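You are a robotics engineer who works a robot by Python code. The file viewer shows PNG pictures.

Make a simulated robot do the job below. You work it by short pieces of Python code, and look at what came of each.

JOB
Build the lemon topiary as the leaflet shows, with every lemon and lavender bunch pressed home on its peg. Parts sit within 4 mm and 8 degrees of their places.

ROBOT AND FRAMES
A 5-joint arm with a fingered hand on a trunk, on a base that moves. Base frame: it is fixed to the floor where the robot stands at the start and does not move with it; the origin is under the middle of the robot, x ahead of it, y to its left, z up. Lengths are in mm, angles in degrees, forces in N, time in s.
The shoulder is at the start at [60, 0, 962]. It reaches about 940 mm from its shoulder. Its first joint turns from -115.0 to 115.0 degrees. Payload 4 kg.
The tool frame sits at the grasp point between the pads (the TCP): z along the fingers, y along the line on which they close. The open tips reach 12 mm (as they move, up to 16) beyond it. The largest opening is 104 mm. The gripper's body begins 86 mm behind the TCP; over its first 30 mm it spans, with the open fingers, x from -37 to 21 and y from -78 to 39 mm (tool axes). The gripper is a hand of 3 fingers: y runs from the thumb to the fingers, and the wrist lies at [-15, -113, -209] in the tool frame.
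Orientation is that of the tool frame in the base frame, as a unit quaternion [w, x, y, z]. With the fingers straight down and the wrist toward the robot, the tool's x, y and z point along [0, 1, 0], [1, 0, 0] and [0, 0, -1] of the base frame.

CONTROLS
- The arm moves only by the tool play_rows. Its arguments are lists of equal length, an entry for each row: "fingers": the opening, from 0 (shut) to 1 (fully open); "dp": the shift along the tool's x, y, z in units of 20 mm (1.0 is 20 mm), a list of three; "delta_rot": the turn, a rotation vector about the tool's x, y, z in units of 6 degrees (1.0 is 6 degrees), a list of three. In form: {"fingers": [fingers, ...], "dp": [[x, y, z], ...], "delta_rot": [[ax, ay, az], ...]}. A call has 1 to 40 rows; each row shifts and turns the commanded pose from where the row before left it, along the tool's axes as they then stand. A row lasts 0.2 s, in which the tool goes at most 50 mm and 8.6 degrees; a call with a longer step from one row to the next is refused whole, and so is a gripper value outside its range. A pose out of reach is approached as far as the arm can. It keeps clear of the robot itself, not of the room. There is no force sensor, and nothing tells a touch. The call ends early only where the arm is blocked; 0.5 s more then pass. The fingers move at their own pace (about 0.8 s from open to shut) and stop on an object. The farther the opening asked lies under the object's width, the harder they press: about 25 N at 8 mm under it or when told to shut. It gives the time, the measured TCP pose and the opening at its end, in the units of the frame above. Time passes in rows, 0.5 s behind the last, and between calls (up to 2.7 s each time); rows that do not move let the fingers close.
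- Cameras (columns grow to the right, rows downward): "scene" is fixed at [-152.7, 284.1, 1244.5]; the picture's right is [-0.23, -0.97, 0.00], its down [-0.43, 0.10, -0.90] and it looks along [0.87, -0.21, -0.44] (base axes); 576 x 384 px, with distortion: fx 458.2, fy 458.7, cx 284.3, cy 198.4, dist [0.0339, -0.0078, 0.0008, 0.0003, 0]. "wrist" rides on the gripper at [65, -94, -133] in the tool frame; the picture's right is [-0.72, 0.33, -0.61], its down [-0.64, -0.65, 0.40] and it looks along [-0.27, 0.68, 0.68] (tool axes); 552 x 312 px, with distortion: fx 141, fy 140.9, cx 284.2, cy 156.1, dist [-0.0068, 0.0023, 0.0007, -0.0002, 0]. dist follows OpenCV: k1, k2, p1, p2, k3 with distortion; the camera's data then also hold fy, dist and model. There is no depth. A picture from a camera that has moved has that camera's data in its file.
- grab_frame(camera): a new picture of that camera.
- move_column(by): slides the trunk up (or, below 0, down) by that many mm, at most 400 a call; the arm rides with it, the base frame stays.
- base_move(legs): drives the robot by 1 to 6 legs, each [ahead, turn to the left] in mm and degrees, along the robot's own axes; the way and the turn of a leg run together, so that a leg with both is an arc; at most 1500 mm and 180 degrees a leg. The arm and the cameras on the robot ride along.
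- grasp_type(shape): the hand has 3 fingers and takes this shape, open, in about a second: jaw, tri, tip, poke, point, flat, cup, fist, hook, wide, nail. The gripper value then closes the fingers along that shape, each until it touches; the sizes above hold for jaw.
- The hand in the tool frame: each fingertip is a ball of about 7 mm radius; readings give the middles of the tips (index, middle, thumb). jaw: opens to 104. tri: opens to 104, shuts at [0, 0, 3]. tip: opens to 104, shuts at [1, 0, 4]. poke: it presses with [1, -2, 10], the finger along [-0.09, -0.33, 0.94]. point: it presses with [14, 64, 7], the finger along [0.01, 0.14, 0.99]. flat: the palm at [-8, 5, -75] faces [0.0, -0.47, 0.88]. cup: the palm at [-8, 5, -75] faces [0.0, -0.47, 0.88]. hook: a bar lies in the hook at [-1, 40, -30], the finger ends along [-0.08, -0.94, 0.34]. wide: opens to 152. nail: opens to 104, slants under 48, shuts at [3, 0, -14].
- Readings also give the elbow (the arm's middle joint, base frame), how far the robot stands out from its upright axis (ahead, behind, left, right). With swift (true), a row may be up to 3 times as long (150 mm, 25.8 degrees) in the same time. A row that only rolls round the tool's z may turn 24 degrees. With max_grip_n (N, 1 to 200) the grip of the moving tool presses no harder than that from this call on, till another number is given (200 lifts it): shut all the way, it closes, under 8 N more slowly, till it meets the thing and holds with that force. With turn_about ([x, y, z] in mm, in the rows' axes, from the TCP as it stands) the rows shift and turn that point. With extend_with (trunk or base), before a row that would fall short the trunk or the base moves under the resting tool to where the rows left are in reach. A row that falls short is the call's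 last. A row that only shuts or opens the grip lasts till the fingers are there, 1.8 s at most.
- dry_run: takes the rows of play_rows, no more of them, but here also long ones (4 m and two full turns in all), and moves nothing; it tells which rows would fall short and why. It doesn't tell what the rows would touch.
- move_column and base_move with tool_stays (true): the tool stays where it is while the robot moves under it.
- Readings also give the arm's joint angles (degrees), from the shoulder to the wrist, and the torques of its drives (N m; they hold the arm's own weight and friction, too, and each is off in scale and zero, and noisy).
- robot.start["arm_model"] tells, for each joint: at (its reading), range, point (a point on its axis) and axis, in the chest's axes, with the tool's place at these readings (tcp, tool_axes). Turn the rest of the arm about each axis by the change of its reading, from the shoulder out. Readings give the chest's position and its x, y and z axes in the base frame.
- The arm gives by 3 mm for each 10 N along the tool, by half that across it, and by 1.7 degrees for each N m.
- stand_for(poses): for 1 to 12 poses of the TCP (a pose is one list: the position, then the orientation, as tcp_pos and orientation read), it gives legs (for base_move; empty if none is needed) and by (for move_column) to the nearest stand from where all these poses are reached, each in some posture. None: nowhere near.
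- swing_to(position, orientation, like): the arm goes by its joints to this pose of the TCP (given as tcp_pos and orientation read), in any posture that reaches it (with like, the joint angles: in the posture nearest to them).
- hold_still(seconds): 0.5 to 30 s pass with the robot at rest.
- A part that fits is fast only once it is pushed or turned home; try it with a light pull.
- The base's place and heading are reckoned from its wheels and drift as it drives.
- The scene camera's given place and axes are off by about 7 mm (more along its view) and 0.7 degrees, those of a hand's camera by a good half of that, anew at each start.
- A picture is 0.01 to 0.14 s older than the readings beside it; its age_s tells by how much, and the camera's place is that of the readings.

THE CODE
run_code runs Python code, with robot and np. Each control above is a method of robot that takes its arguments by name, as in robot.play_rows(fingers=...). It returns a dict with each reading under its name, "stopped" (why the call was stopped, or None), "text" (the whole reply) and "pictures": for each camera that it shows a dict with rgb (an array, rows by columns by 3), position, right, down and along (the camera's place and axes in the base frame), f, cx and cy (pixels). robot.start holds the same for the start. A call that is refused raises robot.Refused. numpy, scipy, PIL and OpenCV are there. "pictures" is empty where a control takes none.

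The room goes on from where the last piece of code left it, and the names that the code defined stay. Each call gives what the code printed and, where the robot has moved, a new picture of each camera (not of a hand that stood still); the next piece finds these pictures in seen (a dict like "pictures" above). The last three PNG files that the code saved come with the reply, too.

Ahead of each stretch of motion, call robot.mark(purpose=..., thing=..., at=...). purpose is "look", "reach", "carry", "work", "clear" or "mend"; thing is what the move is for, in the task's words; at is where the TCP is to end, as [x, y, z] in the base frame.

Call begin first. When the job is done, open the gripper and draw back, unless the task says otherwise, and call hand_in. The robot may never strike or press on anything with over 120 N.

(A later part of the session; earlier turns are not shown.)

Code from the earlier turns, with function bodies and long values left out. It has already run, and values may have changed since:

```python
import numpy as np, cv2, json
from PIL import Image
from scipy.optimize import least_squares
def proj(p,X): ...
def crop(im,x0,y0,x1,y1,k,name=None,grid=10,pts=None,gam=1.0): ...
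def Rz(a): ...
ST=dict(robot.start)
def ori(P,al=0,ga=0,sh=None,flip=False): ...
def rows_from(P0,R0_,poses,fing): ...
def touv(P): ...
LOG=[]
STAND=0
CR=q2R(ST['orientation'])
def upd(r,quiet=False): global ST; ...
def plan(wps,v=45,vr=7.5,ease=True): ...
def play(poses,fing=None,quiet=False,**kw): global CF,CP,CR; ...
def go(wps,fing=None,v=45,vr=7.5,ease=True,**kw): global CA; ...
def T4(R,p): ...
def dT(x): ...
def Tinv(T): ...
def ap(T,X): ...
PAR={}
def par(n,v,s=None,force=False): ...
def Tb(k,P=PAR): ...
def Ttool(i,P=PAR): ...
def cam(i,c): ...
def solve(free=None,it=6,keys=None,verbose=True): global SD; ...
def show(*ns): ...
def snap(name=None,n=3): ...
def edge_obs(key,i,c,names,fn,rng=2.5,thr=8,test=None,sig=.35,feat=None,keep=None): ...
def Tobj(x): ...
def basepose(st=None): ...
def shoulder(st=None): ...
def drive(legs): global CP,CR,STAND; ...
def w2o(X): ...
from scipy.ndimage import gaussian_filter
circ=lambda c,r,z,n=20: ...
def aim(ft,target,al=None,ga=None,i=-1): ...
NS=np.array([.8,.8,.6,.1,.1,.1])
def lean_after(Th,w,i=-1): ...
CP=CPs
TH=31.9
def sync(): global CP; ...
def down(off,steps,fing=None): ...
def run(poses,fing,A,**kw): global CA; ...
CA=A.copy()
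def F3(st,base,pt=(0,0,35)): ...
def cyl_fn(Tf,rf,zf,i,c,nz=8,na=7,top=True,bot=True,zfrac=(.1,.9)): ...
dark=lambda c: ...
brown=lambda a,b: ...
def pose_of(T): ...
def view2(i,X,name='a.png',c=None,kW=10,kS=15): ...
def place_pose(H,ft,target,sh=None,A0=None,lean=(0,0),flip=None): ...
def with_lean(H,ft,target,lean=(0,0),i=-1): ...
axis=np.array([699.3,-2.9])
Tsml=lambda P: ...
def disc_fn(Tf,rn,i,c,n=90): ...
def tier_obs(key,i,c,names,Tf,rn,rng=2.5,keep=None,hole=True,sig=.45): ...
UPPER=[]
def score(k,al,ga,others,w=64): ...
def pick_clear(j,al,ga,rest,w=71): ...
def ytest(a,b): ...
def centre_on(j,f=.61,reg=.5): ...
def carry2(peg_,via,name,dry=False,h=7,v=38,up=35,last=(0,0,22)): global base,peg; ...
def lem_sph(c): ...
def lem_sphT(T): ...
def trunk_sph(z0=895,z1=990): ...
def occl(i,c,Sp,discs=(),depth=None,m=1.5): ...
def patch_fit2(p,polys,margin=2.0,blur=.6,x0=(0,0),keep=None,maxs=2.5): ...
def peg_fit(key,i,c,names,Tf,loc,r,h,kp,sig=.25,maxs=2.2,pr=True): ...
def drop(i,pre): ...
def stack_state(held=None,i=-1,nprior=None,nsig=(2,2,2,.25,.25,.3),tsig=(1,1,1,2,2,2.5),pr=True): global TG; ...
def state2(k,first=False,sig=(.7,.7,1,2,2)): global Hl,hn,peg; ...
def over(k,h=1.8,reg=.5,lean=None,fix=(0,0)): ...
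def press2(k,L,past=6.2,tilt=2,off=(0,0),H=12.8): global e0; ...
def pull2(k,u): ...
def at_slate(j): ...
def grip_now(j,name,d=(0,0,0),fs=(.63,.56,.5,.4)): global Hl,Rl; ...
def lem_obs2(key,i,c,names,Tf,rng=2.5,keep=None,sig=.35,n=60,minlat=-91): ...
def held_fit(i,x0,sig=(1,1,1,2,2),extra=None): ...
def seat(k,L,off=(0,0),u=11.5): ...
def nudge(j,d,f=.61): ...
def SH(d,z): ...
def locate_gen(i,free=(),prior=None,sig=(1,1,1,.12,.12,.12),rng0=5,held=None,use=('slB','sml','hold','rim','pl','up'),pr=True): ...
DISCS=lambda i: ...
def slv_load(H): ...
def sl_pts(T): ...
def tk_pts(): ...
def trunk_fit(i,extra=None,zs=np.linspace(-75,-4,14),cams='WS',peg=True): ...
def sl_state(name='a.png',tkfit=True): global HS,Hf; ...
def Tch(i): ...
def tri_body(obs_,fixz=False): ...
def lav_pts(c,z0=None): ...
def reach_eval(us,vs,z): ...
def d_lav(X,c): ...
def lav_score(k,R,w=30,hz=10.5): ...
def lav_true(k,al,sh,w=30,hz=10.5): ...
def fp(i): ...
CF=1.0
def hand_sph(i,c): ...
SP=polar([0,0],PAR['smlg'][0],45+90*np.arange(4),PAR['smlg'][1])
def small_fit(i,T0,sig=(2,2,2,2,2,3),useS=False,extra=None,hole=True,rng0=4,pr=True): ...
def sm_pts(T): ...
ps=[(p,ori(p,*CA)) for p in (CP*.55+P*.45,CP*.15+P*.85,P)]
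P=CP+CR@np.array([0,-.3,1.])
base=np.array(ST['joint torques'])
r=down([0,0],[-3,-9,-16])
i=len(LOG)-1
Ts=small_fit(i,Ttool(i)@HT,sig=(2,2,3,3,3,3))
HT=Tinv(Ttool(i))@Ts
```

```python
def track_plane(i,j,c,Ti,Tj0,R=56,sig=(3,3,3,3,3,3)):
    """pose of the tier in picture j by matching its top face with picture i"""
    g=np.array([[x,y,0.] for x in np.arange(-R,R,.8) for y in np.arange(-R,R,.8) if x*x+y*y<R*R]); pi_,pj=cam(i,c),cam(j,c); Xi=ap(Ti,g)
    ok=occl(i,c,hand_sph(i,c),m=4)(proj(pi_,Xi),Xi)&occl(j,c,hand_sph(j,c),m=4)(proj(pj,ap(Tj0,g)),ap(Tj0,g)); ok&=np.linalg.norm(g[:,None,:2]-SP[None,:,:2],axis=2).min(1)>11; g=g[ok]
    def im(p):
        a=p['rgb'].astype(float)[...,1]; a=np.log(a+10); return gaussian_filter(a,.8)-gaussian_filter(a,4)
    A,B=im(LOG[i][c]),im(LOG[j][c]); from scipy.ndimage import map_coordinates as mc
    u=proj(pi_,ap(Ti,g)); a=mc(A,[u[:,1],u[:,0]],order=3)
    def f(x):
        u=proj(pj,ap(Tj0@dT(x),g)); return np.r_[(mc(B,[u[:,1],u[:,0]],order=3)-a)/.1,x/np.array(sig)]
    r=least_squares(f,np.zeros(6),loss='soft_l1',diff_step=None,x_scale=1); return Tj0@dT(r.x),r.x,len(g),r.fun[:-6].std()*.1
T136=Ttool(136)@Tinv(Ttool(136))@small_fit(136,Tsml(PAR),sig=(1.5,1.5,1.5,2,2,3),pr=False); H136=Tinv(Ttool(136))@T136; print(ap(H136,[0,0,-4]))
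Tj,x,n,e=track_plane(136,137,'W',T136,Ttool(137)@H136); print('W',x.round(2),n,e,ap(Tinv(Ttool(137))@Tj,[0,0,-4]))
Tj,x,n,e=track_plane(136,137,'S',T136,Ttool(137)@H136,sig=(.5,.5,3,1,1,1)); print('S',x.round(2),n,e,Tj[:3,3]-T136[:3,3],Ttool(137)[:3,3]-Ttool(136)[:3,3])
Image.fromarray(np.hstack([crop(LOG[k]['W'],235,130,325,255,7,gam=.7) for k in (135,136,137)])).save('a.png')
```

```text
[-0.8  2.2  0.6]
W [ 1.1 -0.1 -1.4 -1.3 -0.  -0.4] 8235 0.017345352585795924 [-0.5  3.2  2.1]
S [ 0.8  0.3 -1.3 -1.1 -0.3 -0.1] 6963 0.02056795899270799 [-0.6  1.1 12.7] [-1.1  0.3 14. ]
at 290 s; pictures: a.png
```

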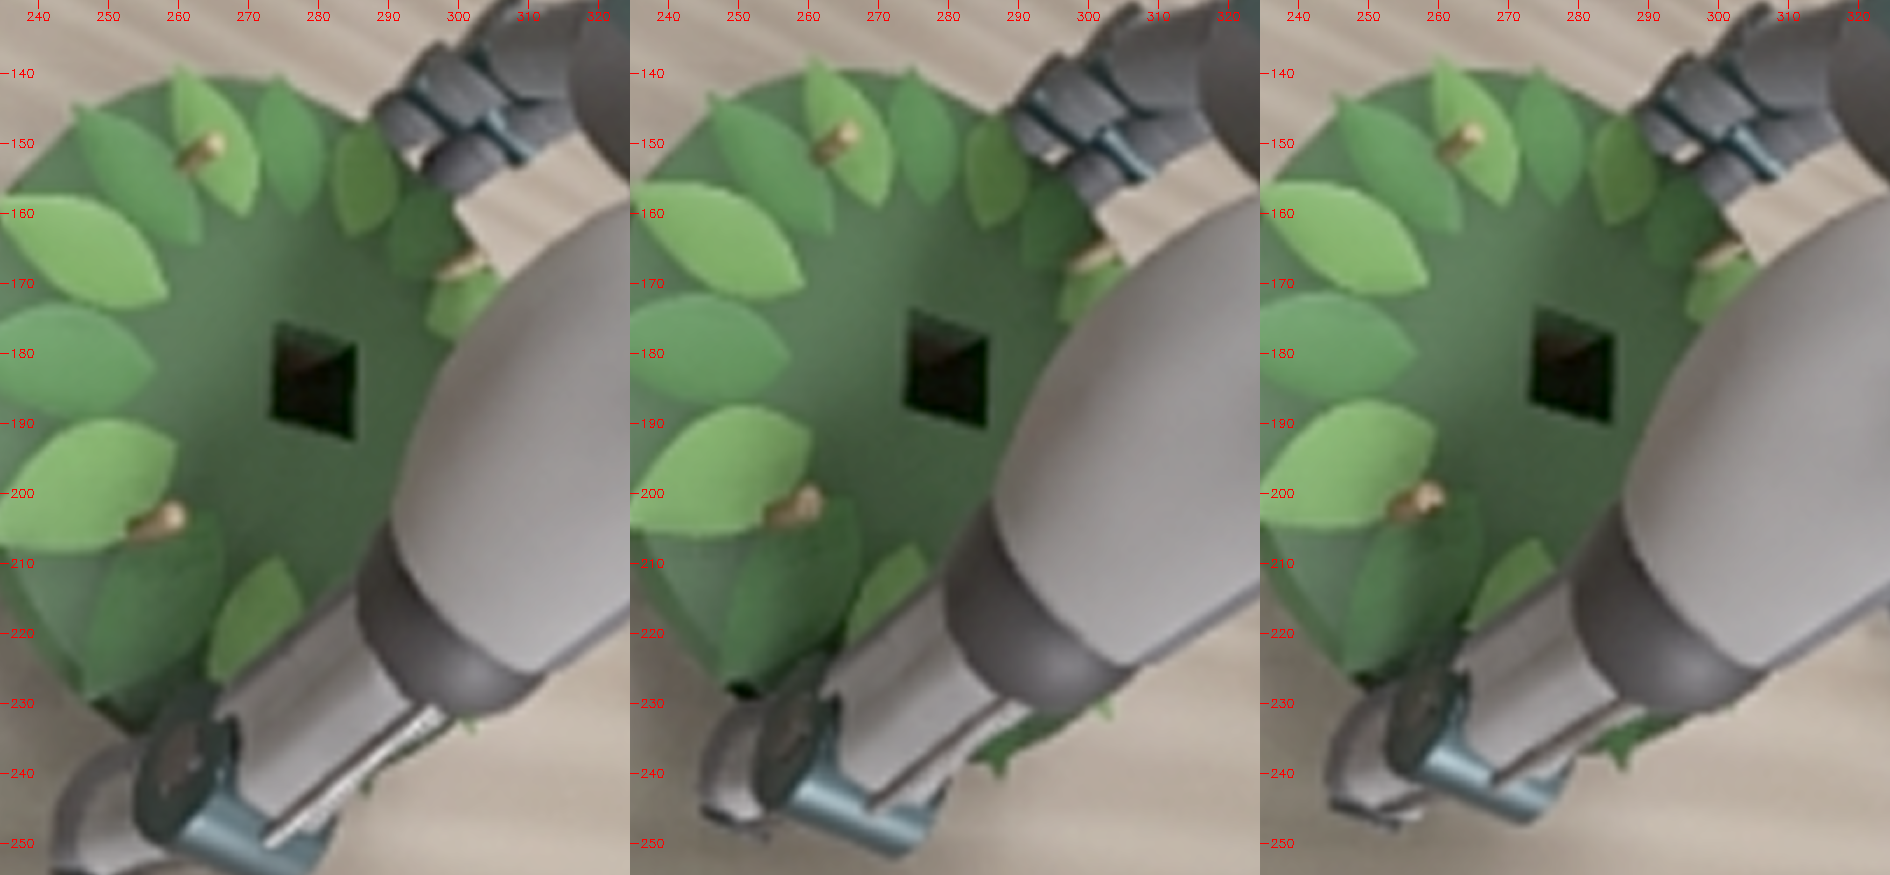

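```python
T137=Ts.copy(); H137=HT.copy()
r=robot.hold_still(seconds=1.5); upd(r); print(r['fingertips']); snap('small tier held'); i=len(LOG)-1; par('n%d'%i,PAR['n%d'%(i-1)].copy(),NS,force=True)
Tj,x,n,e=track_plane(i-1,i,'W',T137,Ttool(i)@H137); print('W',x.round(2),n,e,ap(Tinv(Ttool(i))@Tj,[0,0,-4]))
Image.fromarray(np.hstack([crop(LOG[k]['W'],235,130,325,255,7,gam=.7) for k in (i-1,i)])).save('a.png')
```

```text
t 291.9 stop None tcp [401.1 311.8 787.1] err [-1.   0.  -1.9] rot err [0.16, 0.01, -0.31] w 114.8 q [-64.7, 23.3, 0.0, 130.1, 0.0, -10.4, 0.3] chest [-97.3, 258.1, 1000.1]
[[6.8, 65.4, -0.9], [-11.5, 63.7, -0.1], [-0.5, -60.0, 0.8]]
W [-0.  -0.1  0.   0.2 -0.1  0.1] 8414 0.009826721458414442 [-0.8  3.5  2.2]
at 292 s; pictures: scene, wrist, a.png
```

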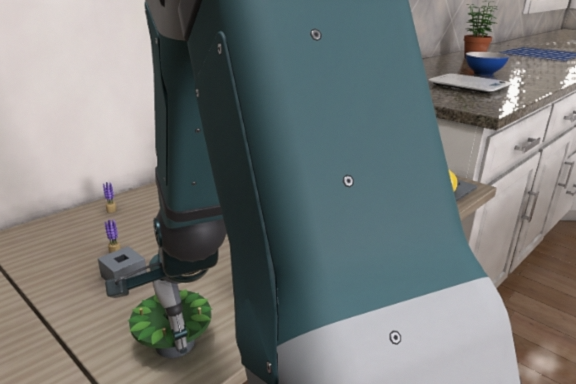

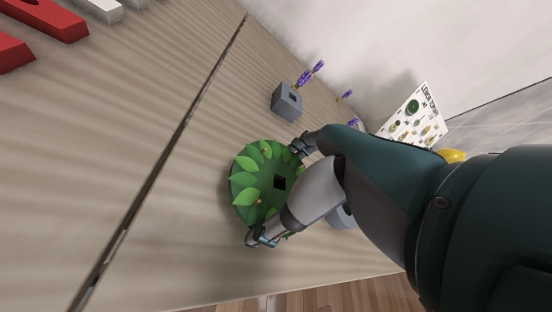

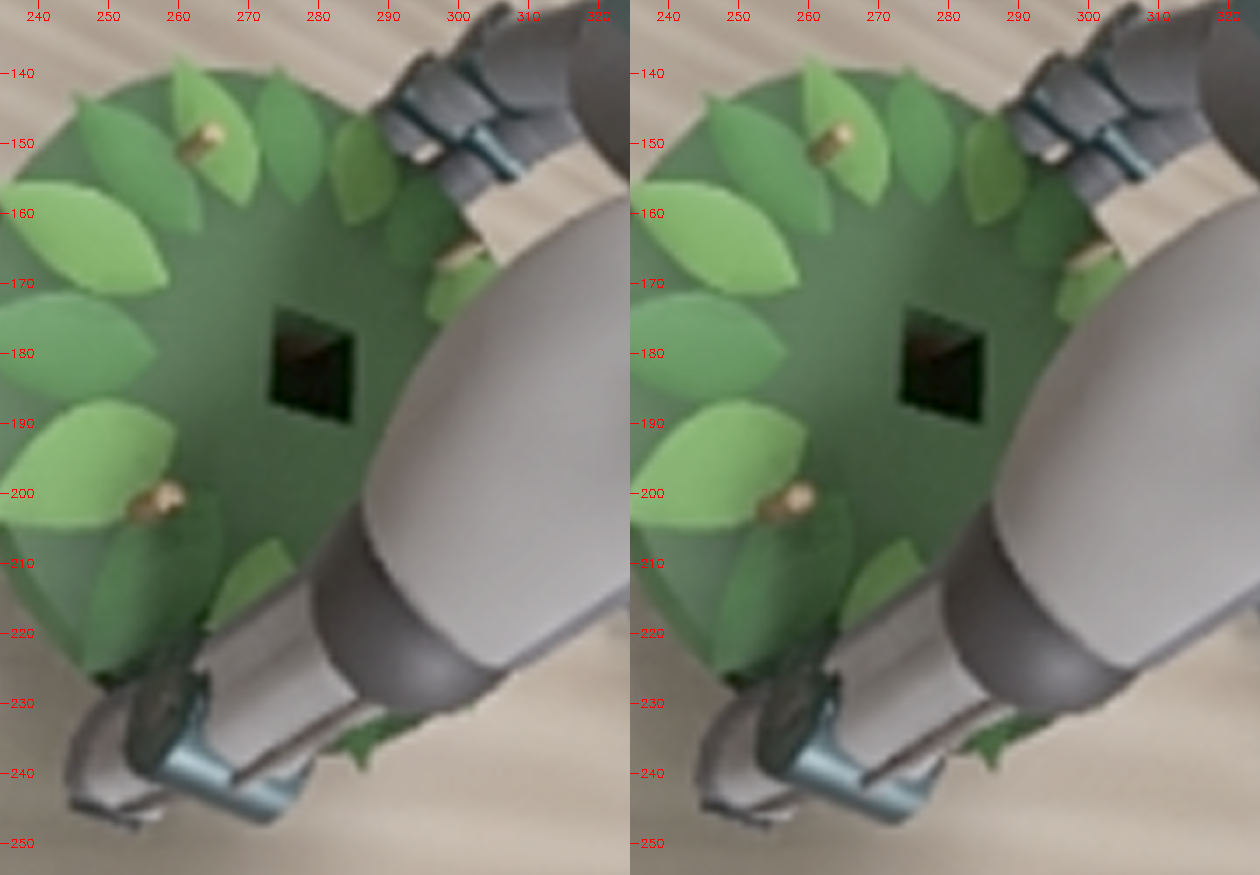

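```python
def base_after(legs,b=None):
    b=(basepose() if b is None else b).copy()
    for d,a in legs:
        h=np.radians(b[2]+a/2); c=d if abs(a)<1e-6 else d*np.sin(np.radians(a/2))/np.radians(a/2); b[:2]+=c*np.array([np.cos(h),np.sin(h)]); b[2]+=a
    return b
def Tbase(b): return T4(Rz(b[2]),[b[0],b[1],0])
def sh_of(b): return np.r_[b[:2]+60*np.array([np.cos(np.radians(b[2])),np.sin(np.radians(b[2]))]),shoulder()[2]]
HT=H137.copy(); HUBS=36.
for d in (360,380,400,420):
    b=base_after([(d,-3)]); print(d,touv(ap(Tb(STAND),np.r_[b[:2],0])[:2]),b[2]-TH,place_pose(HT,[0,0,-HUBS],np.r_[axis,1030],sh_of(b)))
```

```text
360 [ 65.  -89.4] -89.0053188788354 ((array([ 699.3,    0.4, 1064.2]), np.float64(0.4928895353126342), np.float64(0.22371269170595337)), np.float64(28.482997400128127))
380 [  65.9 -109.3] -89.0053188788354 ((array([ 699.3,    0.3, 1064.2]), np.float64(0.4928895353109935), np.float64(0.2237126917020358)), np.float64(30.299902161776718))
400 [  66.7 -129.3] -89.0053188788354 ((array([ 699.3,    0.2, 1064.2]), np.float64(0.4928895353094224), np.float64(0.22371269169828903)), np.float64(32.17069906610792))
420 [  67.6 -149.3] -89.0053188788354 ((array([ 699.3,    0.1, 1064.2]), np.float64(0.49288953530793544), np.float64(0.2237126916947464)), np.float64(34.09358657732701))
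at 292 s; pictures: none, as the robot has not moved
```

```python
b1=base_after([(395,-3)]); Pt=place_pose(HT,[0,0,-HUBS],np.r_[axis,1034],sh_of(b1))[0]; Pp=ap(Tbase(basepose())@Tinv(Tbase(b1)),Pt[0]); print(Pp,touv(Pp[:2]))
wps=[(CP+[0,0,30],0,0),(CP+[0,0,70]+(Pp-CP)*[.08,.08,0],0,0),(Pp,Pt[1],Pt[2])]
ps,A=plan(wps,v=34); t=robot.dry_run(**rows_from(CP,CR,ps,[CF]*len(ps)))['text']; print(len(ps),t[:120])
if t.startswith('every'):
    r=go(wps,v=34); print(r['fingertips']); snap('small tier up'); i=len(LOG)-1
    DISCS=lambda i:[(Ttool(i)@HT,60,10)]
    locate_gen(i,prior=np.array([1.,0,.5,-.1,0,-.1]),sig=(1.5,1.5,1.5,.15,.15,.15),use=('hold','rim','pl','up'))
    Tj,x,n,e=track_plane(137,i,'W',T137,Ttool(i)@H137); HT=Tinv(Ttool(i))@Tj; print('W',x.round(2),n,e,ap(HT,[0,0,-4]),pose_of(Tj))
    view2(i,sm_pts(Tj),c=Tj[:3,3]-[0,0,10],kW=6,kS=6)
```

```text
[ 471.9  356.1 1068.2] [588.7  52.9]
10 every row is in reach
fingertips at the last pose, as now bent (base frame): [[534.0, 376.0, 1070.0], [537.0, 360.0, 106
t 294.5 stop None tcp [ 473.5  354.2 1068.4] err [ 1.6 -1.9  0.2] rot err [0.03, -0.11, -0.41] w 102.9 q [-67.6, 8.6, 0.0, 95.9, 0.0, 38.7, 1.0] chest [-97.2, 258.1, 1000.1]
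[[6.1, 66.1, -2.3], [-9.9, 64.8, 1.4], [0.3, -58.4, 0.9]]
{'hold': (0, 0), 'rim': 8, 'pl': [0, 19, 0, 0, 25, 5], 'up': [15, 0, 0, 16]} n139 [1.79, 0.24, 0.44, 0.03, -0.1, -0.08] +- [1.15, 0.98, 1.13, 0.13, 0.12, 0.12]
W [ 0.1  0.1 -0.5  0.3 -0.1  0.4] 8364 0.027718744629558468 [-0.6  3.6  2.7] {'top': array([ 473.8,  353.5, 1070.5]), 'lean': array([ 0.1, -0.4]), 'yaw': 34.8}
at 295 s; pictures: scene, wrist, a.png
```

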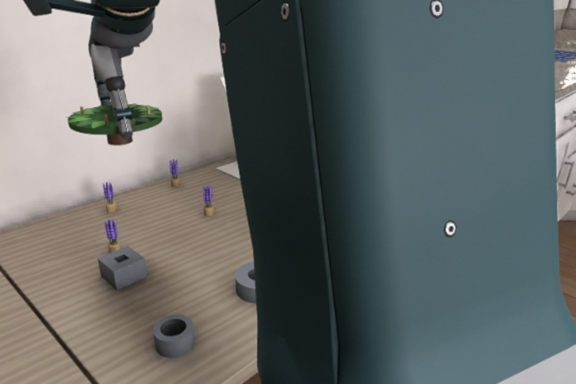

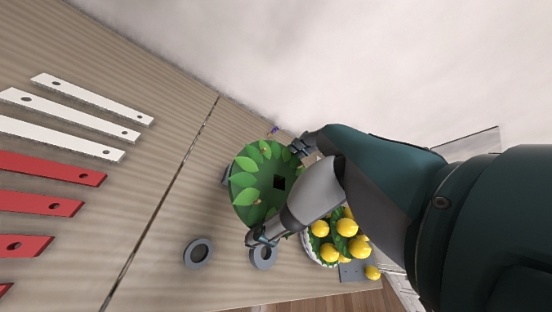

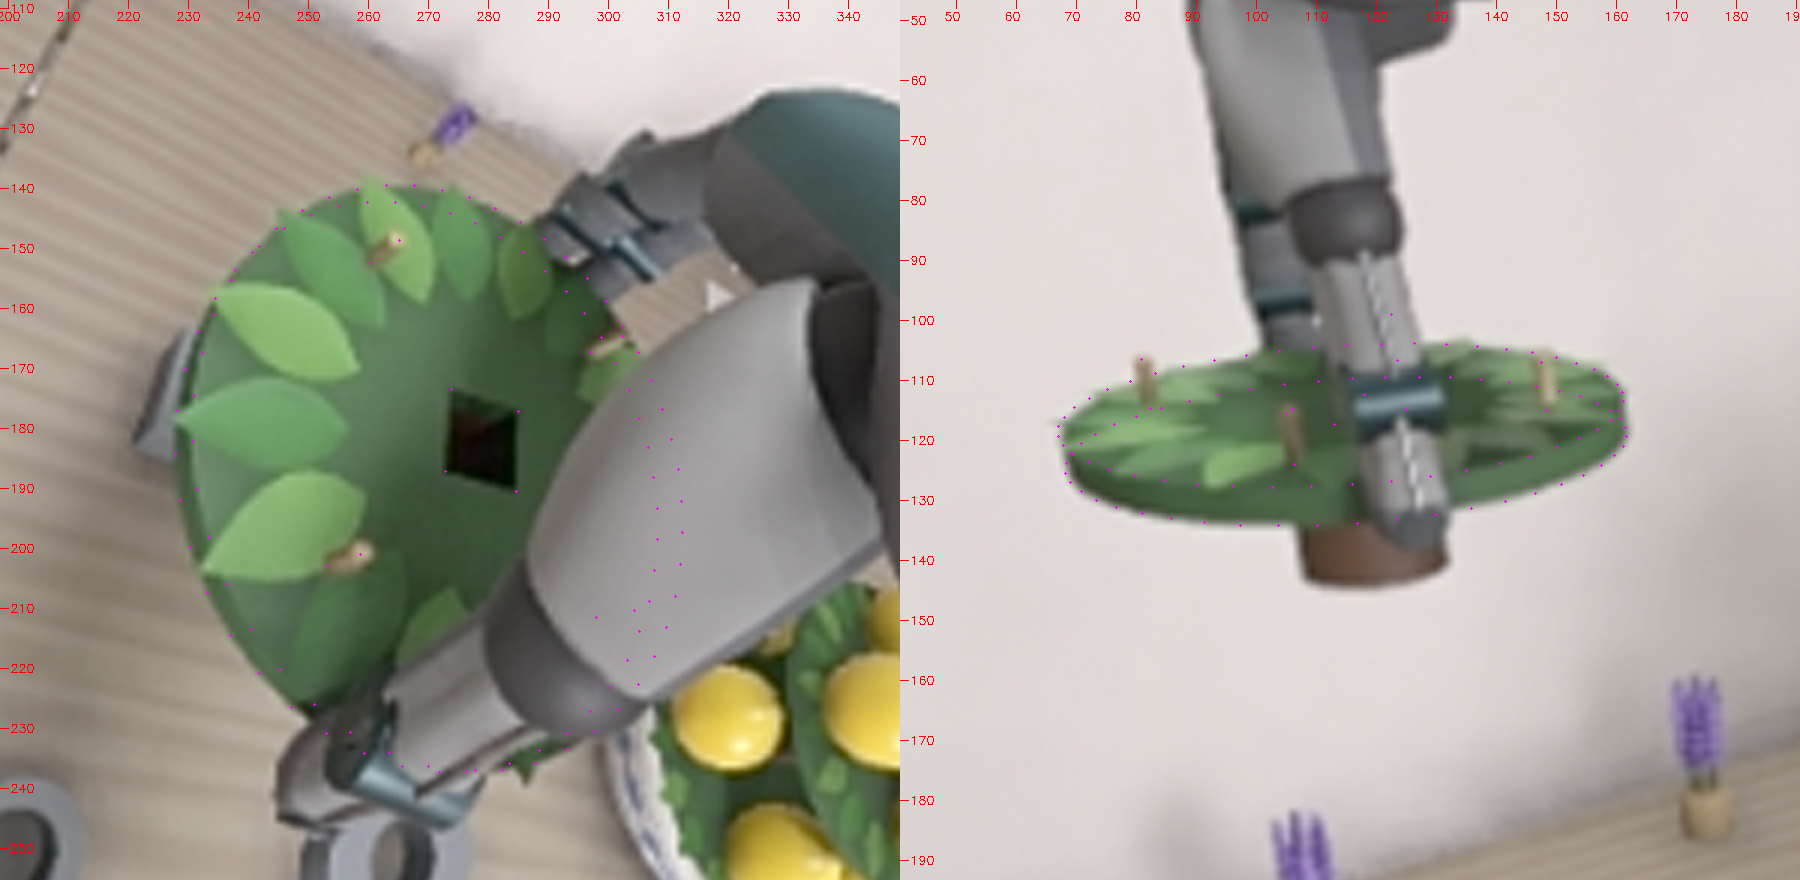

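```python
par('hs',[15.7,30.],[1,8],force=True); Th=Tj.copy()
for it in range(4):
    o=edge_obs('hsub',i,'S',['hs'],cyl_fn(lambda P:Th,lambda P:P['hs'][0],lambda P:(-P['hs'][1],-20),i,'S',top=False),rng=5 if it==0 else 1.5,thr=5,test=brown,feat=dark,keep=occl(i,'S',hand_sph(i,'S'),[(Th,58,8)])); solve(['hs'],verbose=False)
print(o); show('hs'); drop(i,'hsub'); HUBS=float(PAR['hs'][1])
r=drive([(390,-3)]); sync(); print(r['fingertips']); snap('stand 8'); i=len(LOG)-1
locate_gen(i,['b8'],prior=PAR['n%d'%(i-1)].copy(),sig=(.8,.8,.8,.12,.12,.12),use=('hold','rim','pl','up'),rng0=6)
Tj,x,n,e=track_plane(137,i,'W',T137,Ttool(i)@HT); HT=Tinv(Ttool(i))@Tj; print('W',x.round(2),n,e,ap(HT,[0,0,-4]),pose_of(Tj))
def hubs_pts(T): return ap(T,circ([0,0],15.7,-HUBS,24))
view2(i,np.vstack([sm_pts(Tj),hubs_pts(Tj),tk_pts()]),c=Tj[:3,3]-[0,0,30],kW=5,kS=9)
```

```text
14
hs [15.19, 36.29] +- [0.18, 0.2]
t 297.7 stop None tcp [ 702.2   -4.7 1067.8] err [ 0.8 -0.7  0.5] rot err [0.02, -0.1, -0.32] w 112.3 q [-67.7, 8.5, 0.0, 95.9, 0.0, 38.6, 1.0] chest [128.3, -74.3, 999.2]
base [128.3 -74.3 -56.9] [127.8, -78.5, -57.0] None
sync [ 0.6 -2.6  1.1]
[[6.2, 65.4, -1.3], [-11.0, 63.1, 1.1], [1.3, -60.0, 1.3]]
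{'hold': (3, 0), 'rim': 56, 'pl': [0, 28, 0, 8, 29, 20], 'up': [43, 5, 0, 60]} n140 [1.8, 0.24, -0.28, 0.06, -0.01, -0.08] +- [0.8, 0.8, 0.43, 0.08, 0.07, 0.12]
b8 [-2.86, -4.53, -0.46] +- [0.87, 0.85, 0.14]
W [ 0.9 -0.6 -3.3 -2.3  2.2 -0.5] 8360 0.06662732041025654 [-1.1  4.6  6. ] {'top': array([ 704.6,   -7.9, 1066.8]), 'lean': array([0.8, 2.7]), 'yaw': 31.1}
at 298 s; pictures: scene, wrist, a.png
```

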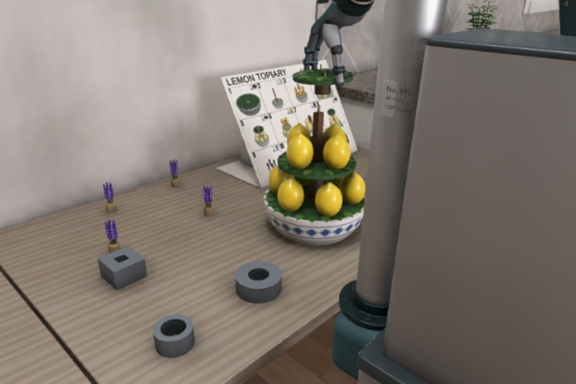

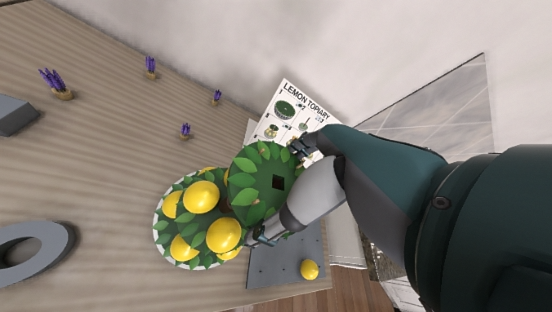

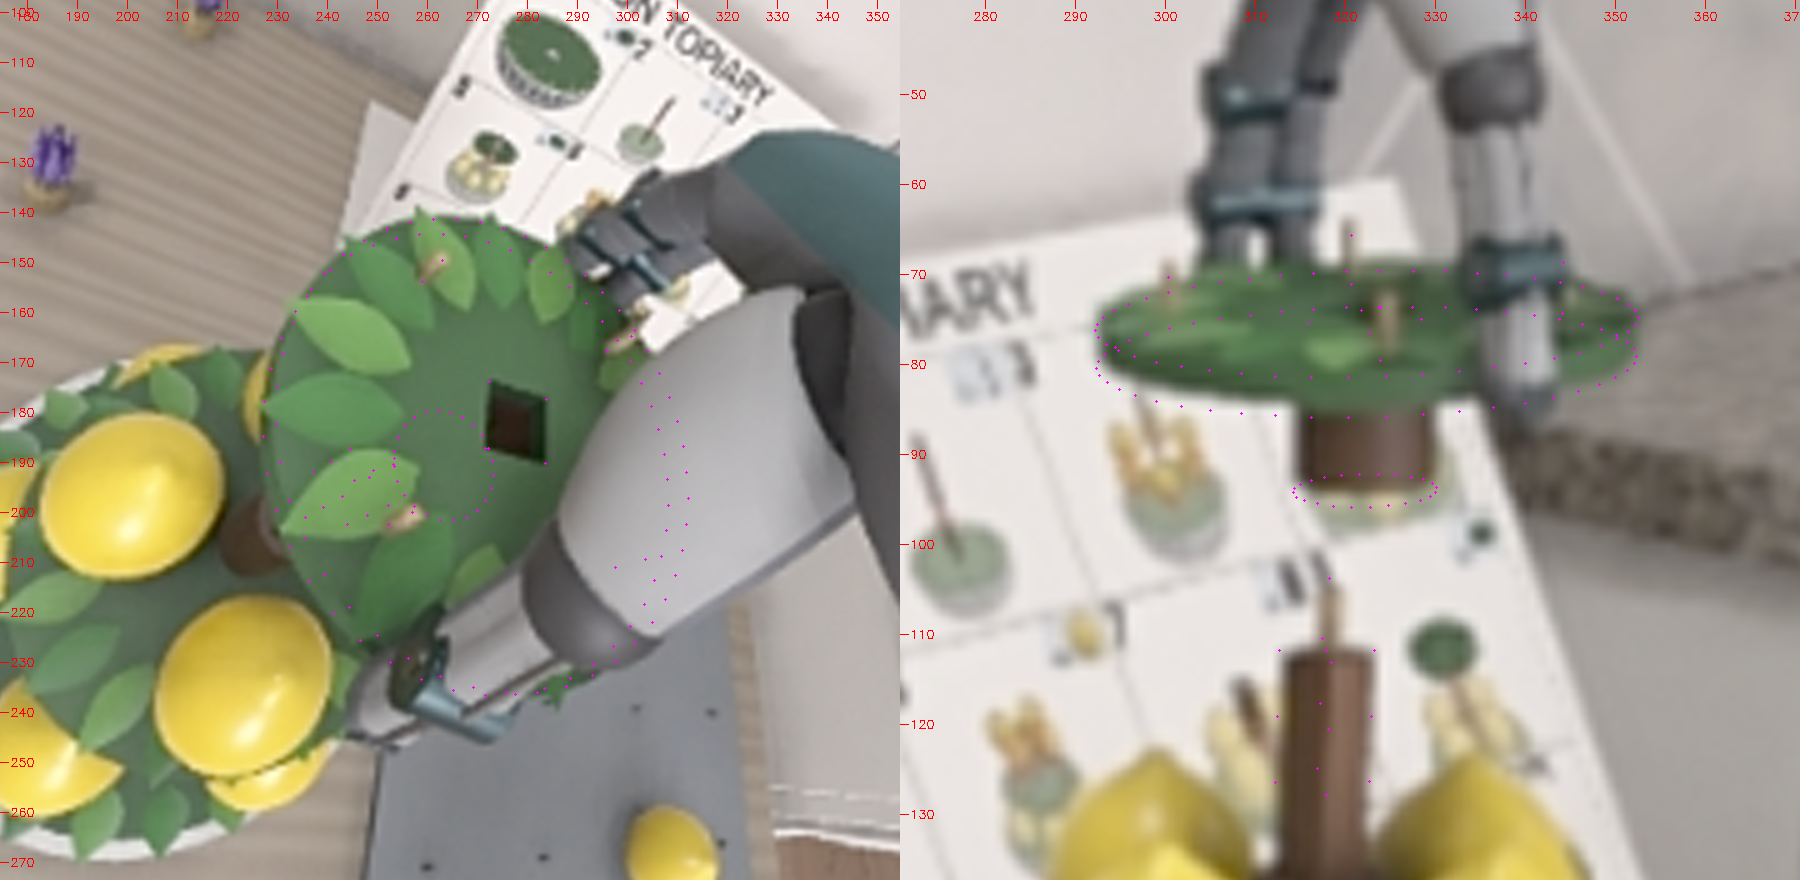

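```python
def small_fit2(i,T0,sig=(2,2,2,2,2,3),extra=None,hole=True,hub=True,rng0=3,so=.7):
    i=i%len(LOG); n='ts%d'%i; par(n,np.zeros(6),sig,force=True); par('so',[0,0,0],[so]*3,force=True); Tf=lambda P:T0@dT(P[n]); TfS=lambda P:T4(np.eye(3),P['so'])@Tf(P)
    K={c:np.vstack([hand_sph(i,c)]+([] if extra is None else [extra])) for c in 'WS'}
    for it in range(5):
        rg=(rng0,2.5,1.8,1.6,1.6)[it]
        a=tier_obs('ts',i,'W',[n],Tf,'smlr',rng=rg,keep=occl(i,'W',K['W']),hole=hole and it>1)
        b=edge_obs('tsr',i,'S',[n,'so'],disc_fn(TfS,'smlr',i,'S'),rng=min(rg,2),thr=8,test=lambda a,b:a[1]>a[0]+6 and (b[1]-b[0])<.45*(a[1]-a[0]),feat=None,sig=.4,keep=occl(i,'S',K['S']))
        h=edge_obs('tsu',i,'S',[n,'so'],cyl_fn(TfS,lambda P:15.3,lambda P:(-HUBS,-20),i,'S',top=False),rng=min(rg,2),thr=5,test=brown,feat=dark,sig=.3,keep=occl(i,'S',np.vstack([K['S']]+[lem_sph(q) for q in UPPER]),[(Tf(PAR),58,8)])) if hub else 0
        pg=peg_fit('tsp',i,'W',[n],Tf,SP,2.2,PAR['smlg'][1],occl(i,'W',K['W'],m=1.),sig=.4) if it>=3 else None
        solve([n,'so'],verbose=False)
    print(a,b,h,pg,PAR['so'],end=' '); show(n); drop(i,'ts'); return Tf(PAR)
HT=Tinv(Ttool(139))@small_fit2(139,Ttool(139)@H137); print(ap(HT,[0,0,-4]),np.degrees(HT[:2,2]))
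Ts=small_fit2(i,Ttool(i)@HT); HT=Tinv(Ttool(i))@Ts; print(ap(HT,[0,0,-4]),np.degrees(HT[:2,2]),pose_of(Ts),'tips',ap(Tinv(HT),np.array(ST['fingertips'])))
par('tk',np.r_[700.5,-1.9,995.9,-.3,.5,32.],None,force=True); trunk_fit(i,zs=np.linspace(-45,-4,10),cams='S')
view2(i,np.vstack([sm_pts(Ts),hubs_pts(Ts),tk_pts()]),c=Ts[:3,3]-[0,0,30],kW=5,kS=9)
```

```text
(38, 28) 69 14 [(0, 7, [0.0, -0.4]), (1, 7, [0.2, 0.1])] [ 0.4 -0.3  0.3] ts139 [0.34, -0.08, -0.98, -0.02, 0.21, 0.6] +- [0.15, 0.13, 0.26, 0.1, 0.11, 0.43]
[-0.7  3.9  3.2] [ 0.6 -0. ]
(36, 28) 64 21 [(0, 7, [-0.1, 0.0]), (1, 7, [-0.0, -0.1])] [ 0.3 -0.6  0.9] ts140 [0.06, 0.54, -1.42, -1.7, 1.12, 0.08] +- [0.16, 0.14, 0.28, 0.15, 0.15, 0.43]
[-0.3  3.7  4.6] [2.6 0.4] {'top': array([ 703.5,   -7.3, 1068.2]), 'lean': array([0.2, 2.1]), 'yaw': 31.9} tips [[ 59.4 -17.7   2.6]
 [ 50.8 -32.6  -0.6]
 [-58.4  25.6  -1. ]]
[(17, 10)] tk [700.59, -1.69, 995.9, -0.3, 0.56, 31.99] +- [1.27, 0.44, 0.1, 0.22, 0.43, 1.0]
at 298 s; pictures: a.png
```

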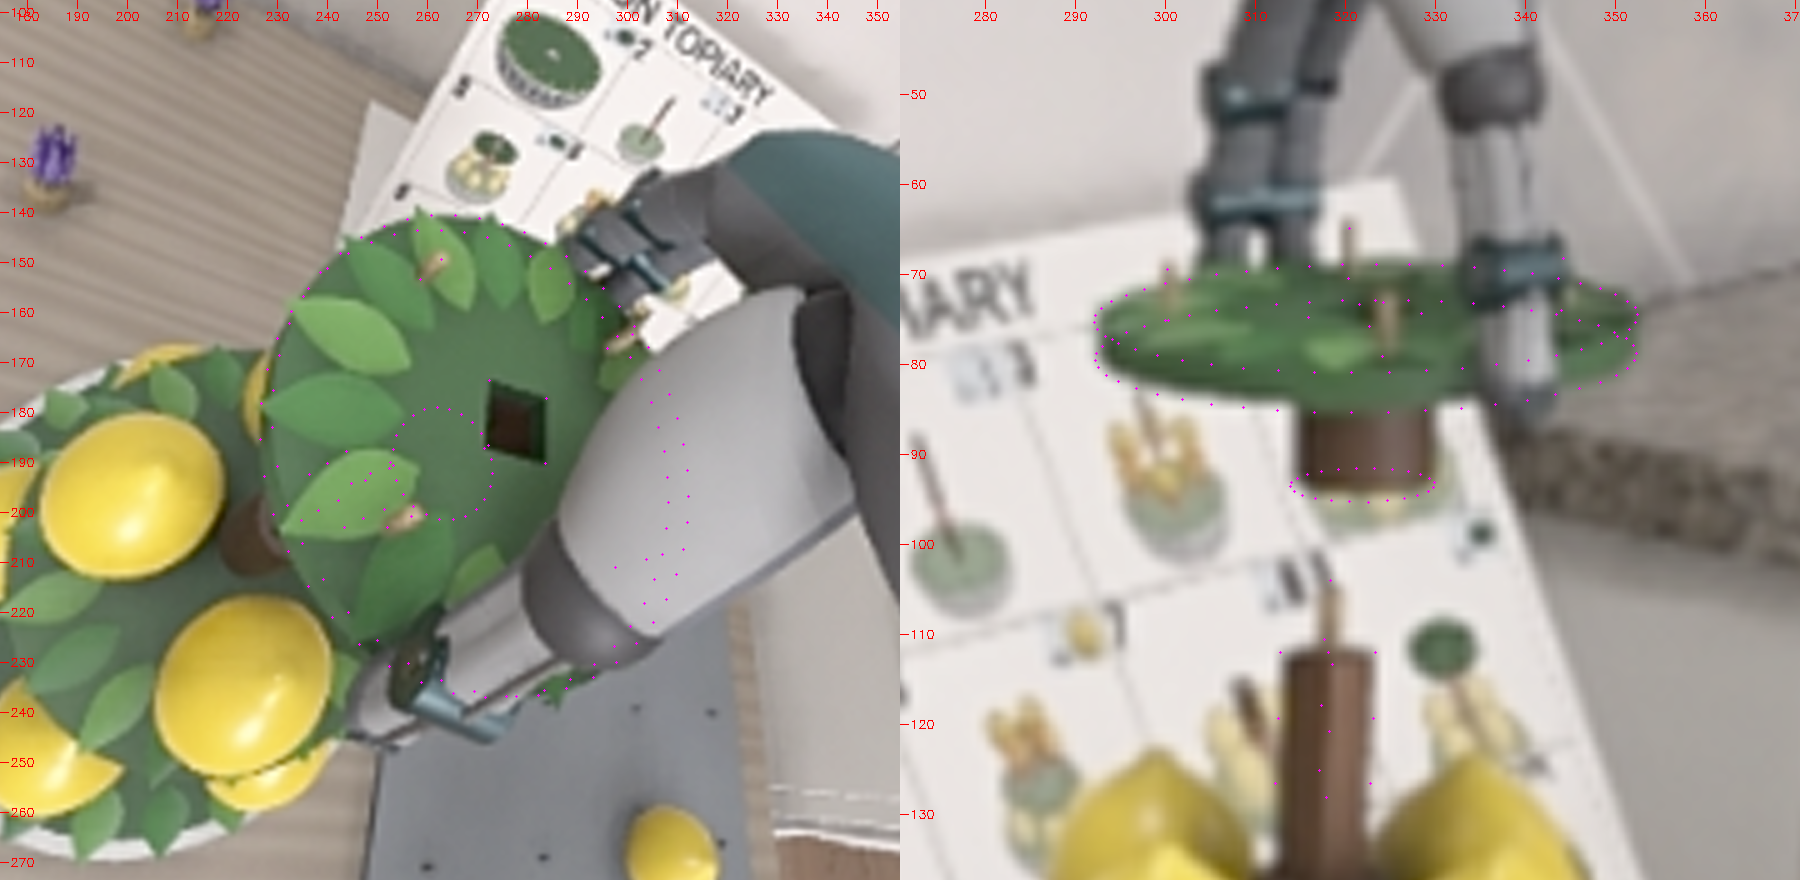

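```python
ft=ap(HT,[0,0,-HUBS]); tk=PAR['tk'][:3].copy()
w0,ln=with_lean(HT,ft,tk+[0,0,3.5],(0,0)); a=CA+.7*(np.array(w0[1:])-CA); w=aim(ft,tk+[0,0,3.5],*a); print(w0,ln,w,lean_after(HT,w))
P1=w[0]+[0,0,24]; ps=[((CP+P1)/2,ori((CP+P1)/2,*(CA+a)/2))]+[(p,ori(p,*a)) for p in (P1,w[0]+[0,0,15],w[0]+[0,0,6],w[0])]
r=run(ps,CF,a); print(r['fingertips']); snap('hub over trunk')
def sm_state(hub=True):
    global HT,Ts
    i=len(LOG)-1; locate_gen(i,prior=PAR['n%d'%(i-1)].copy(),sig=(1,1,1,.1,.1,.1),use=('rim','pl','up'),rng0=3)
    Ts=small_fit2(i,Ttool(i)@HT,sig=(1.5,1.5,2,2,2,2),hub=hub,hole=ap(Ttool(i)@HT,[0,0,0])[2]>1022); HT=Tinv(Ttool(i))@Ts
    print(ap(HT,[0,0,-4]),pose_of(Ts),'\nhub - trunk',ap(Ts,[0,0,-HUBS])-PAR['tk'][:3],'F',F3(ST,base,(0,0,3))[0],'tips',ap(Tinv(HT),np.array(ST['fingertips']))[:,2])
    view2(i,np.vstack([sm_pts(Ts),hubs_pts(Ts),tk_pts()]),c=Ts[:3,3]-[0,0,20],kW=6,kS=12)
base=np.array(ST['joint torques']); sm_state()
```

```text
(array([ 699. ,   -0.9, 1035.9]), np.float64(2.5208908172812703), np.float64(-0.33159154386567563)) (array([-0., -0.]), np.float64(29.385392207724376)) (array([ 699. ,   -0.5, 1035.9]), np.float64(1.9124904326898315), np.float64(-0.16500027319621058)) (array([0.1, 0.6]), np.float64(30.26569524121352))
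t 299.2 stop None tcp [ 699.     0.4 1036.3] err [-0.   0.9  0.4] rot err [0.3, -0.36, -0.1] w 111.1 q [-68.2, 8.9, 0.0, 101.1, 0.0, 32.5, 3.5] chest [128.3, -74.3, 999.2]
[[6.6, 63.6, 0.0], [-9.9, 62.2, 2.0], [-0.2, -61.6, -0.5]]
{'rim': 59, 'pl': [0, 29, 0, 9, 31, 17], 'up': [24, 0, 0, 45]} n141 [2.24, 1.3, 0.73, 0.04, -0.08, -0.1] +- [0.27, 0.27, 0.43, 0.07, 0.07, 0.08]
(36, 28) 60 16 [(0, 7, [-0.0, 0.2]), (1, 7, [-0.1, -0.0])] [ 0.3 -0.2  0.3] ts141 [-1.12, 0.25, -0.15, -1.15, 0.88, 0.61] +- [0.15, 0.13, 0.26, 0.17, 0.17, 0.42]
[-0.6  2.5  4.7] {'top': array([ 699.7,   -1.7, 1035.2]), 'lean': array([0. , 1.9]), 'yaw': 31.1} 
hub - trunk [-0.9 -1.2  3.1] F [0. 0. 0.] tips [ 2.  -1.2  0.4]
at 299 s; pictures: scene, wrist, a.png
```

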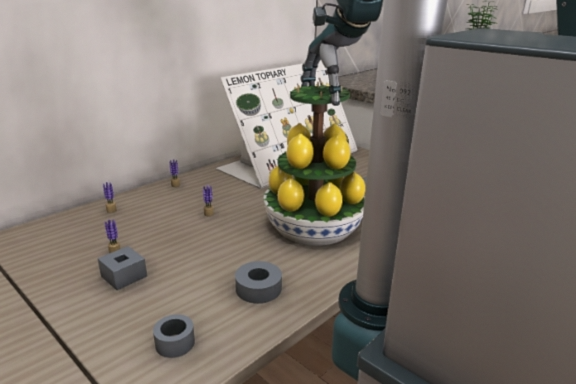

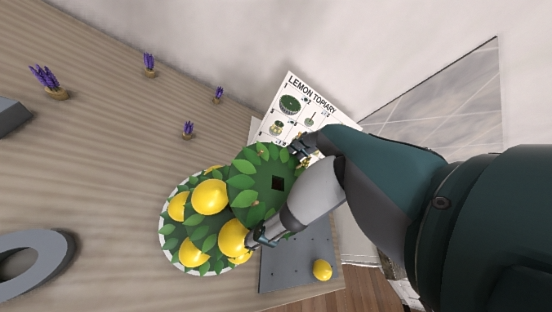

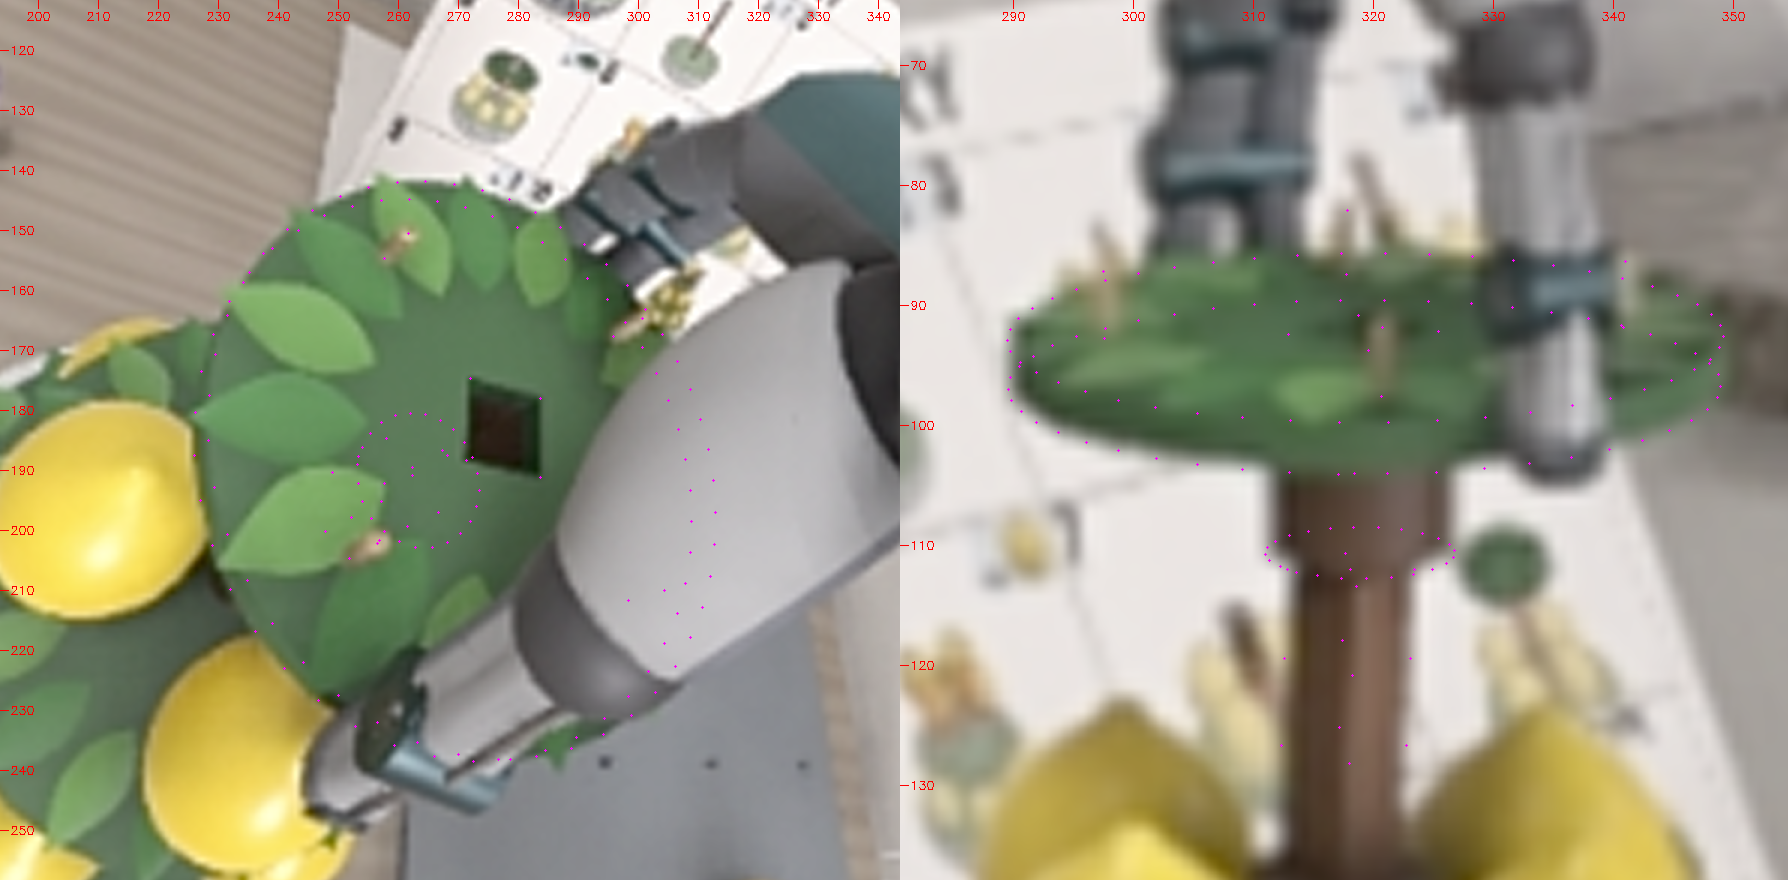

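```python
r=down([.6,1.2],[.5,3,7,13]); print(r['fingertips']); snap('hub entered'); sm_state()
```

```text
t 300.5 stop None tcp [ 700.8    0.5 1024.5] err [ 1.2 -0.2  1.6] rot err [0.45, -0.19, -0.21] w 101.9 q [-68.3, 9.6, 0.0, 102.2, 0.0, 30.6, 3.6] chest [128.3, -74.3, 999.2]
[[6.6, 63.6, 0.0], [-11.2, 63.3, 1.5], [0.2, -60.8, 1.1]]
{'rim': 58, 'pl': [0, 29, 0, 9, 31, 18], 'up': [22, 0, 0, 42]} n142 [3.98, 0.57, 0.78, 0.11, -0.16, -0.09] +- [0.26, 0.26, 0.41, 0.07, 0.07, 0.08]
(35, 26) 62 15 [(0, 7, [0.3, -0.4]), (1, 7, [-0.1, 0.2])] [ 0.5 -0.4  0.4] ts142 [0.18, -0.02, -0.55, -2.42, 0.89, -0.21] +- [0.16, 0.13, 0.28, 0.17, 0.17, 0.43]
[-0.8  2.7  5.3] {'top': array([ 700.7,   -0.2, 1022.6]), 'lean': array([-0.4,  4.4]), 'yaw': 30.9} 
hub - trunk [ 0.3 -1.4 -9.5] F [ 1.2  0.  -0.7] tips [ 2.7 -0.8 -0.4]
at 300 s; pictures: scene, wrist, a.png
```

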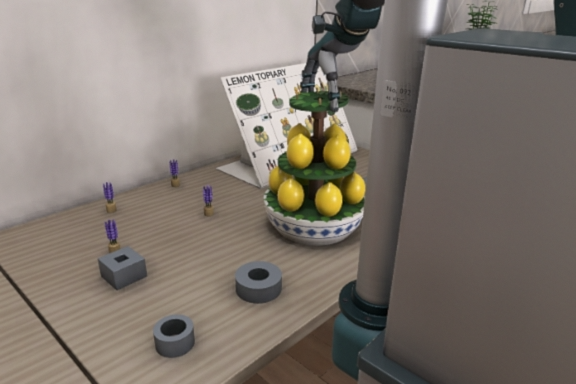

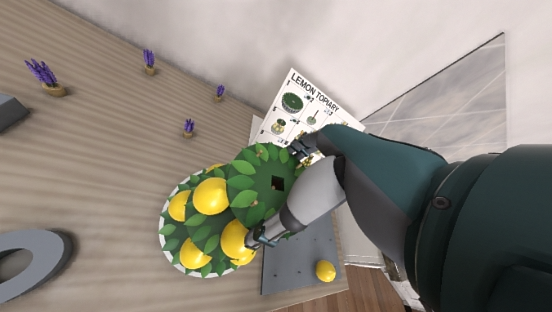

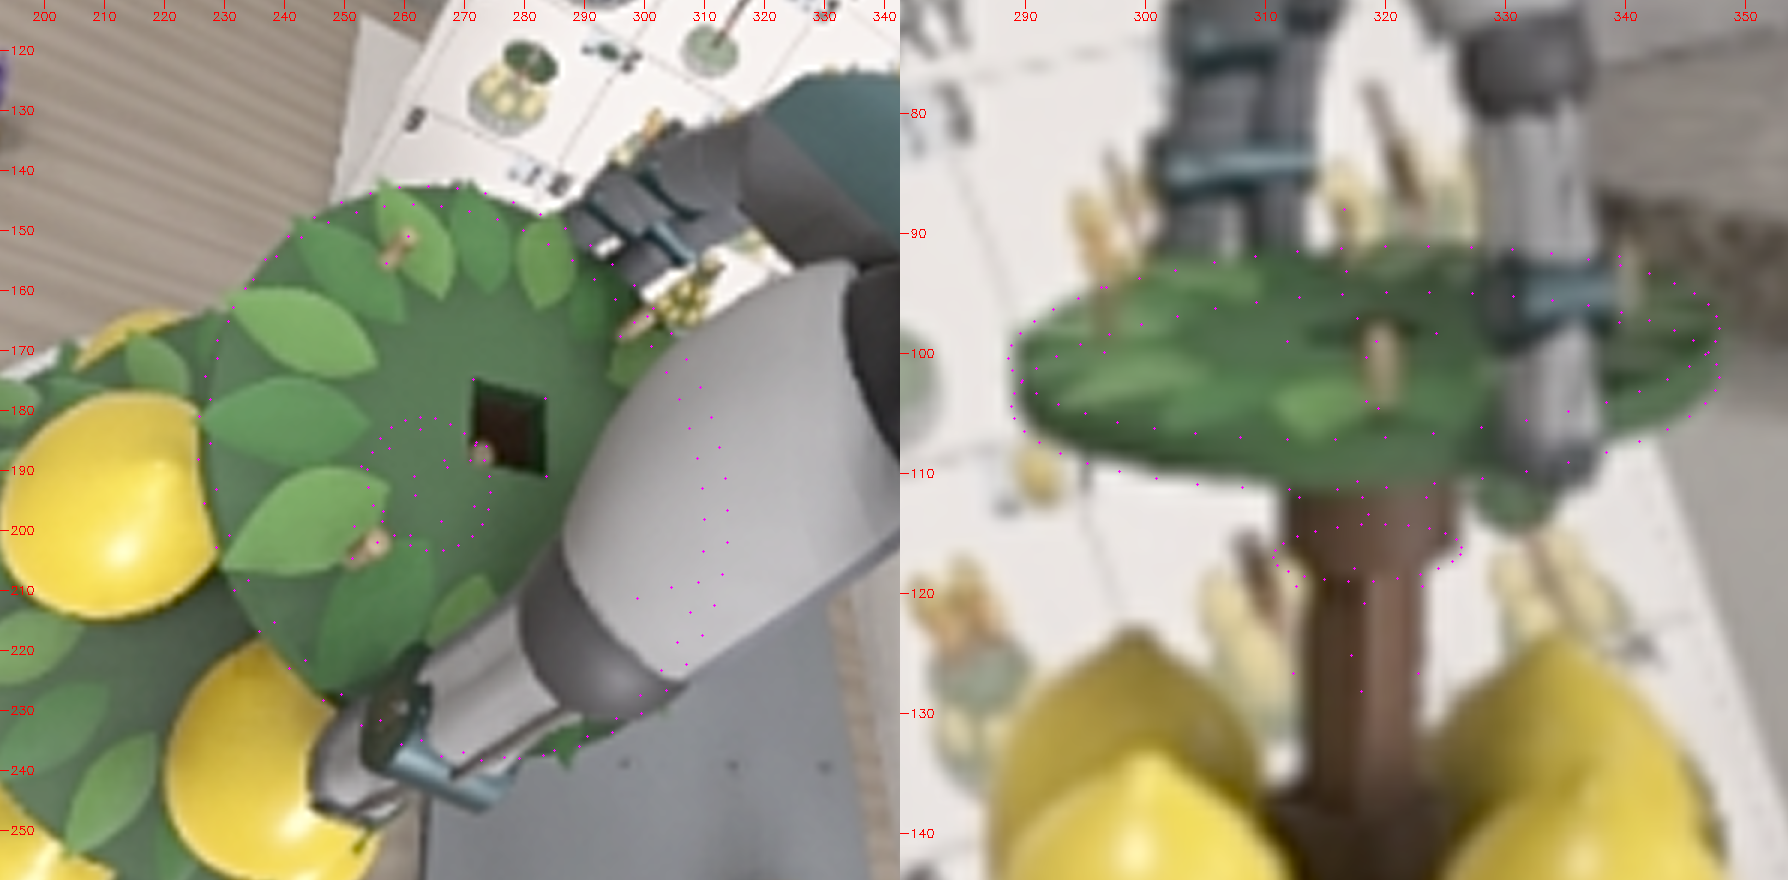

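```python
P0=CP.copy(); ps=[]
for dz in (4,11,19,27,34,39,42.5):
    p=P0+np.array([-.3,-1.7,0])*min(1,dz/14)-[0,0,dz]; ps.append((p,ori(p,*CA)))
r=play(ps); print(r['fingertips']); snap('small tier down'); i=len(LOG)-1
Tg=Tobj(np.r_[700.3,-2,980.,-1,0,31]); HT=Tinv(Ttool(i))@Tg; sm_state(hub=False)
```

```text
t 302.4 stop None tcp [699.2   1.5 982.9] err [-0.1  2.5  2.5] rot err [0.45, -0.19, -0.04] w 112.5 q [-68.3, 11.7, 0.0, 106.6, 0.0, 24.1, 3.6] chest [128.3, -74.3, 999.2]
[[6.6, 63.6, 0.0], [-11.4, 62.6, 2.2], [-0.5, -60.9, -0.1]]
{'rim': 58, 'pl': [0, 30, 0, 3, 31, 15], 'up': [17, 0, 0, 32]} n143 [3.04, 0.25, 0.25, 0.22, -0.2, -0.08] +- [0.21, 0.21, 0.37, 0.07, 0.07, 0.07]
(36, 0) 60 0 [(0, 7, [-0.2, -0.2]), (1, 7, [0.1, 0.1])] [ 0.3 -0.4  0.3] ts143 [-1.41, -1.28, 1.26, -0.63, 0.59, 0.13] +- [0.26, 0.14, 0.45, 0.2, 0.19, 0.46]
[-0.8  2.3  5.3] {'top': array([699.6,  -0.8, 981.2]), 'lean': array([0.4, 2.1]), 'yaw': 31.2} 
hub - trunk [ -1.3  -0.4 -51. ] F [ 1.5 -0.1  0.7] tips [ 2.8 -0.7  0.4]
at 302 s; pictures: scene, wrist, a.png
```

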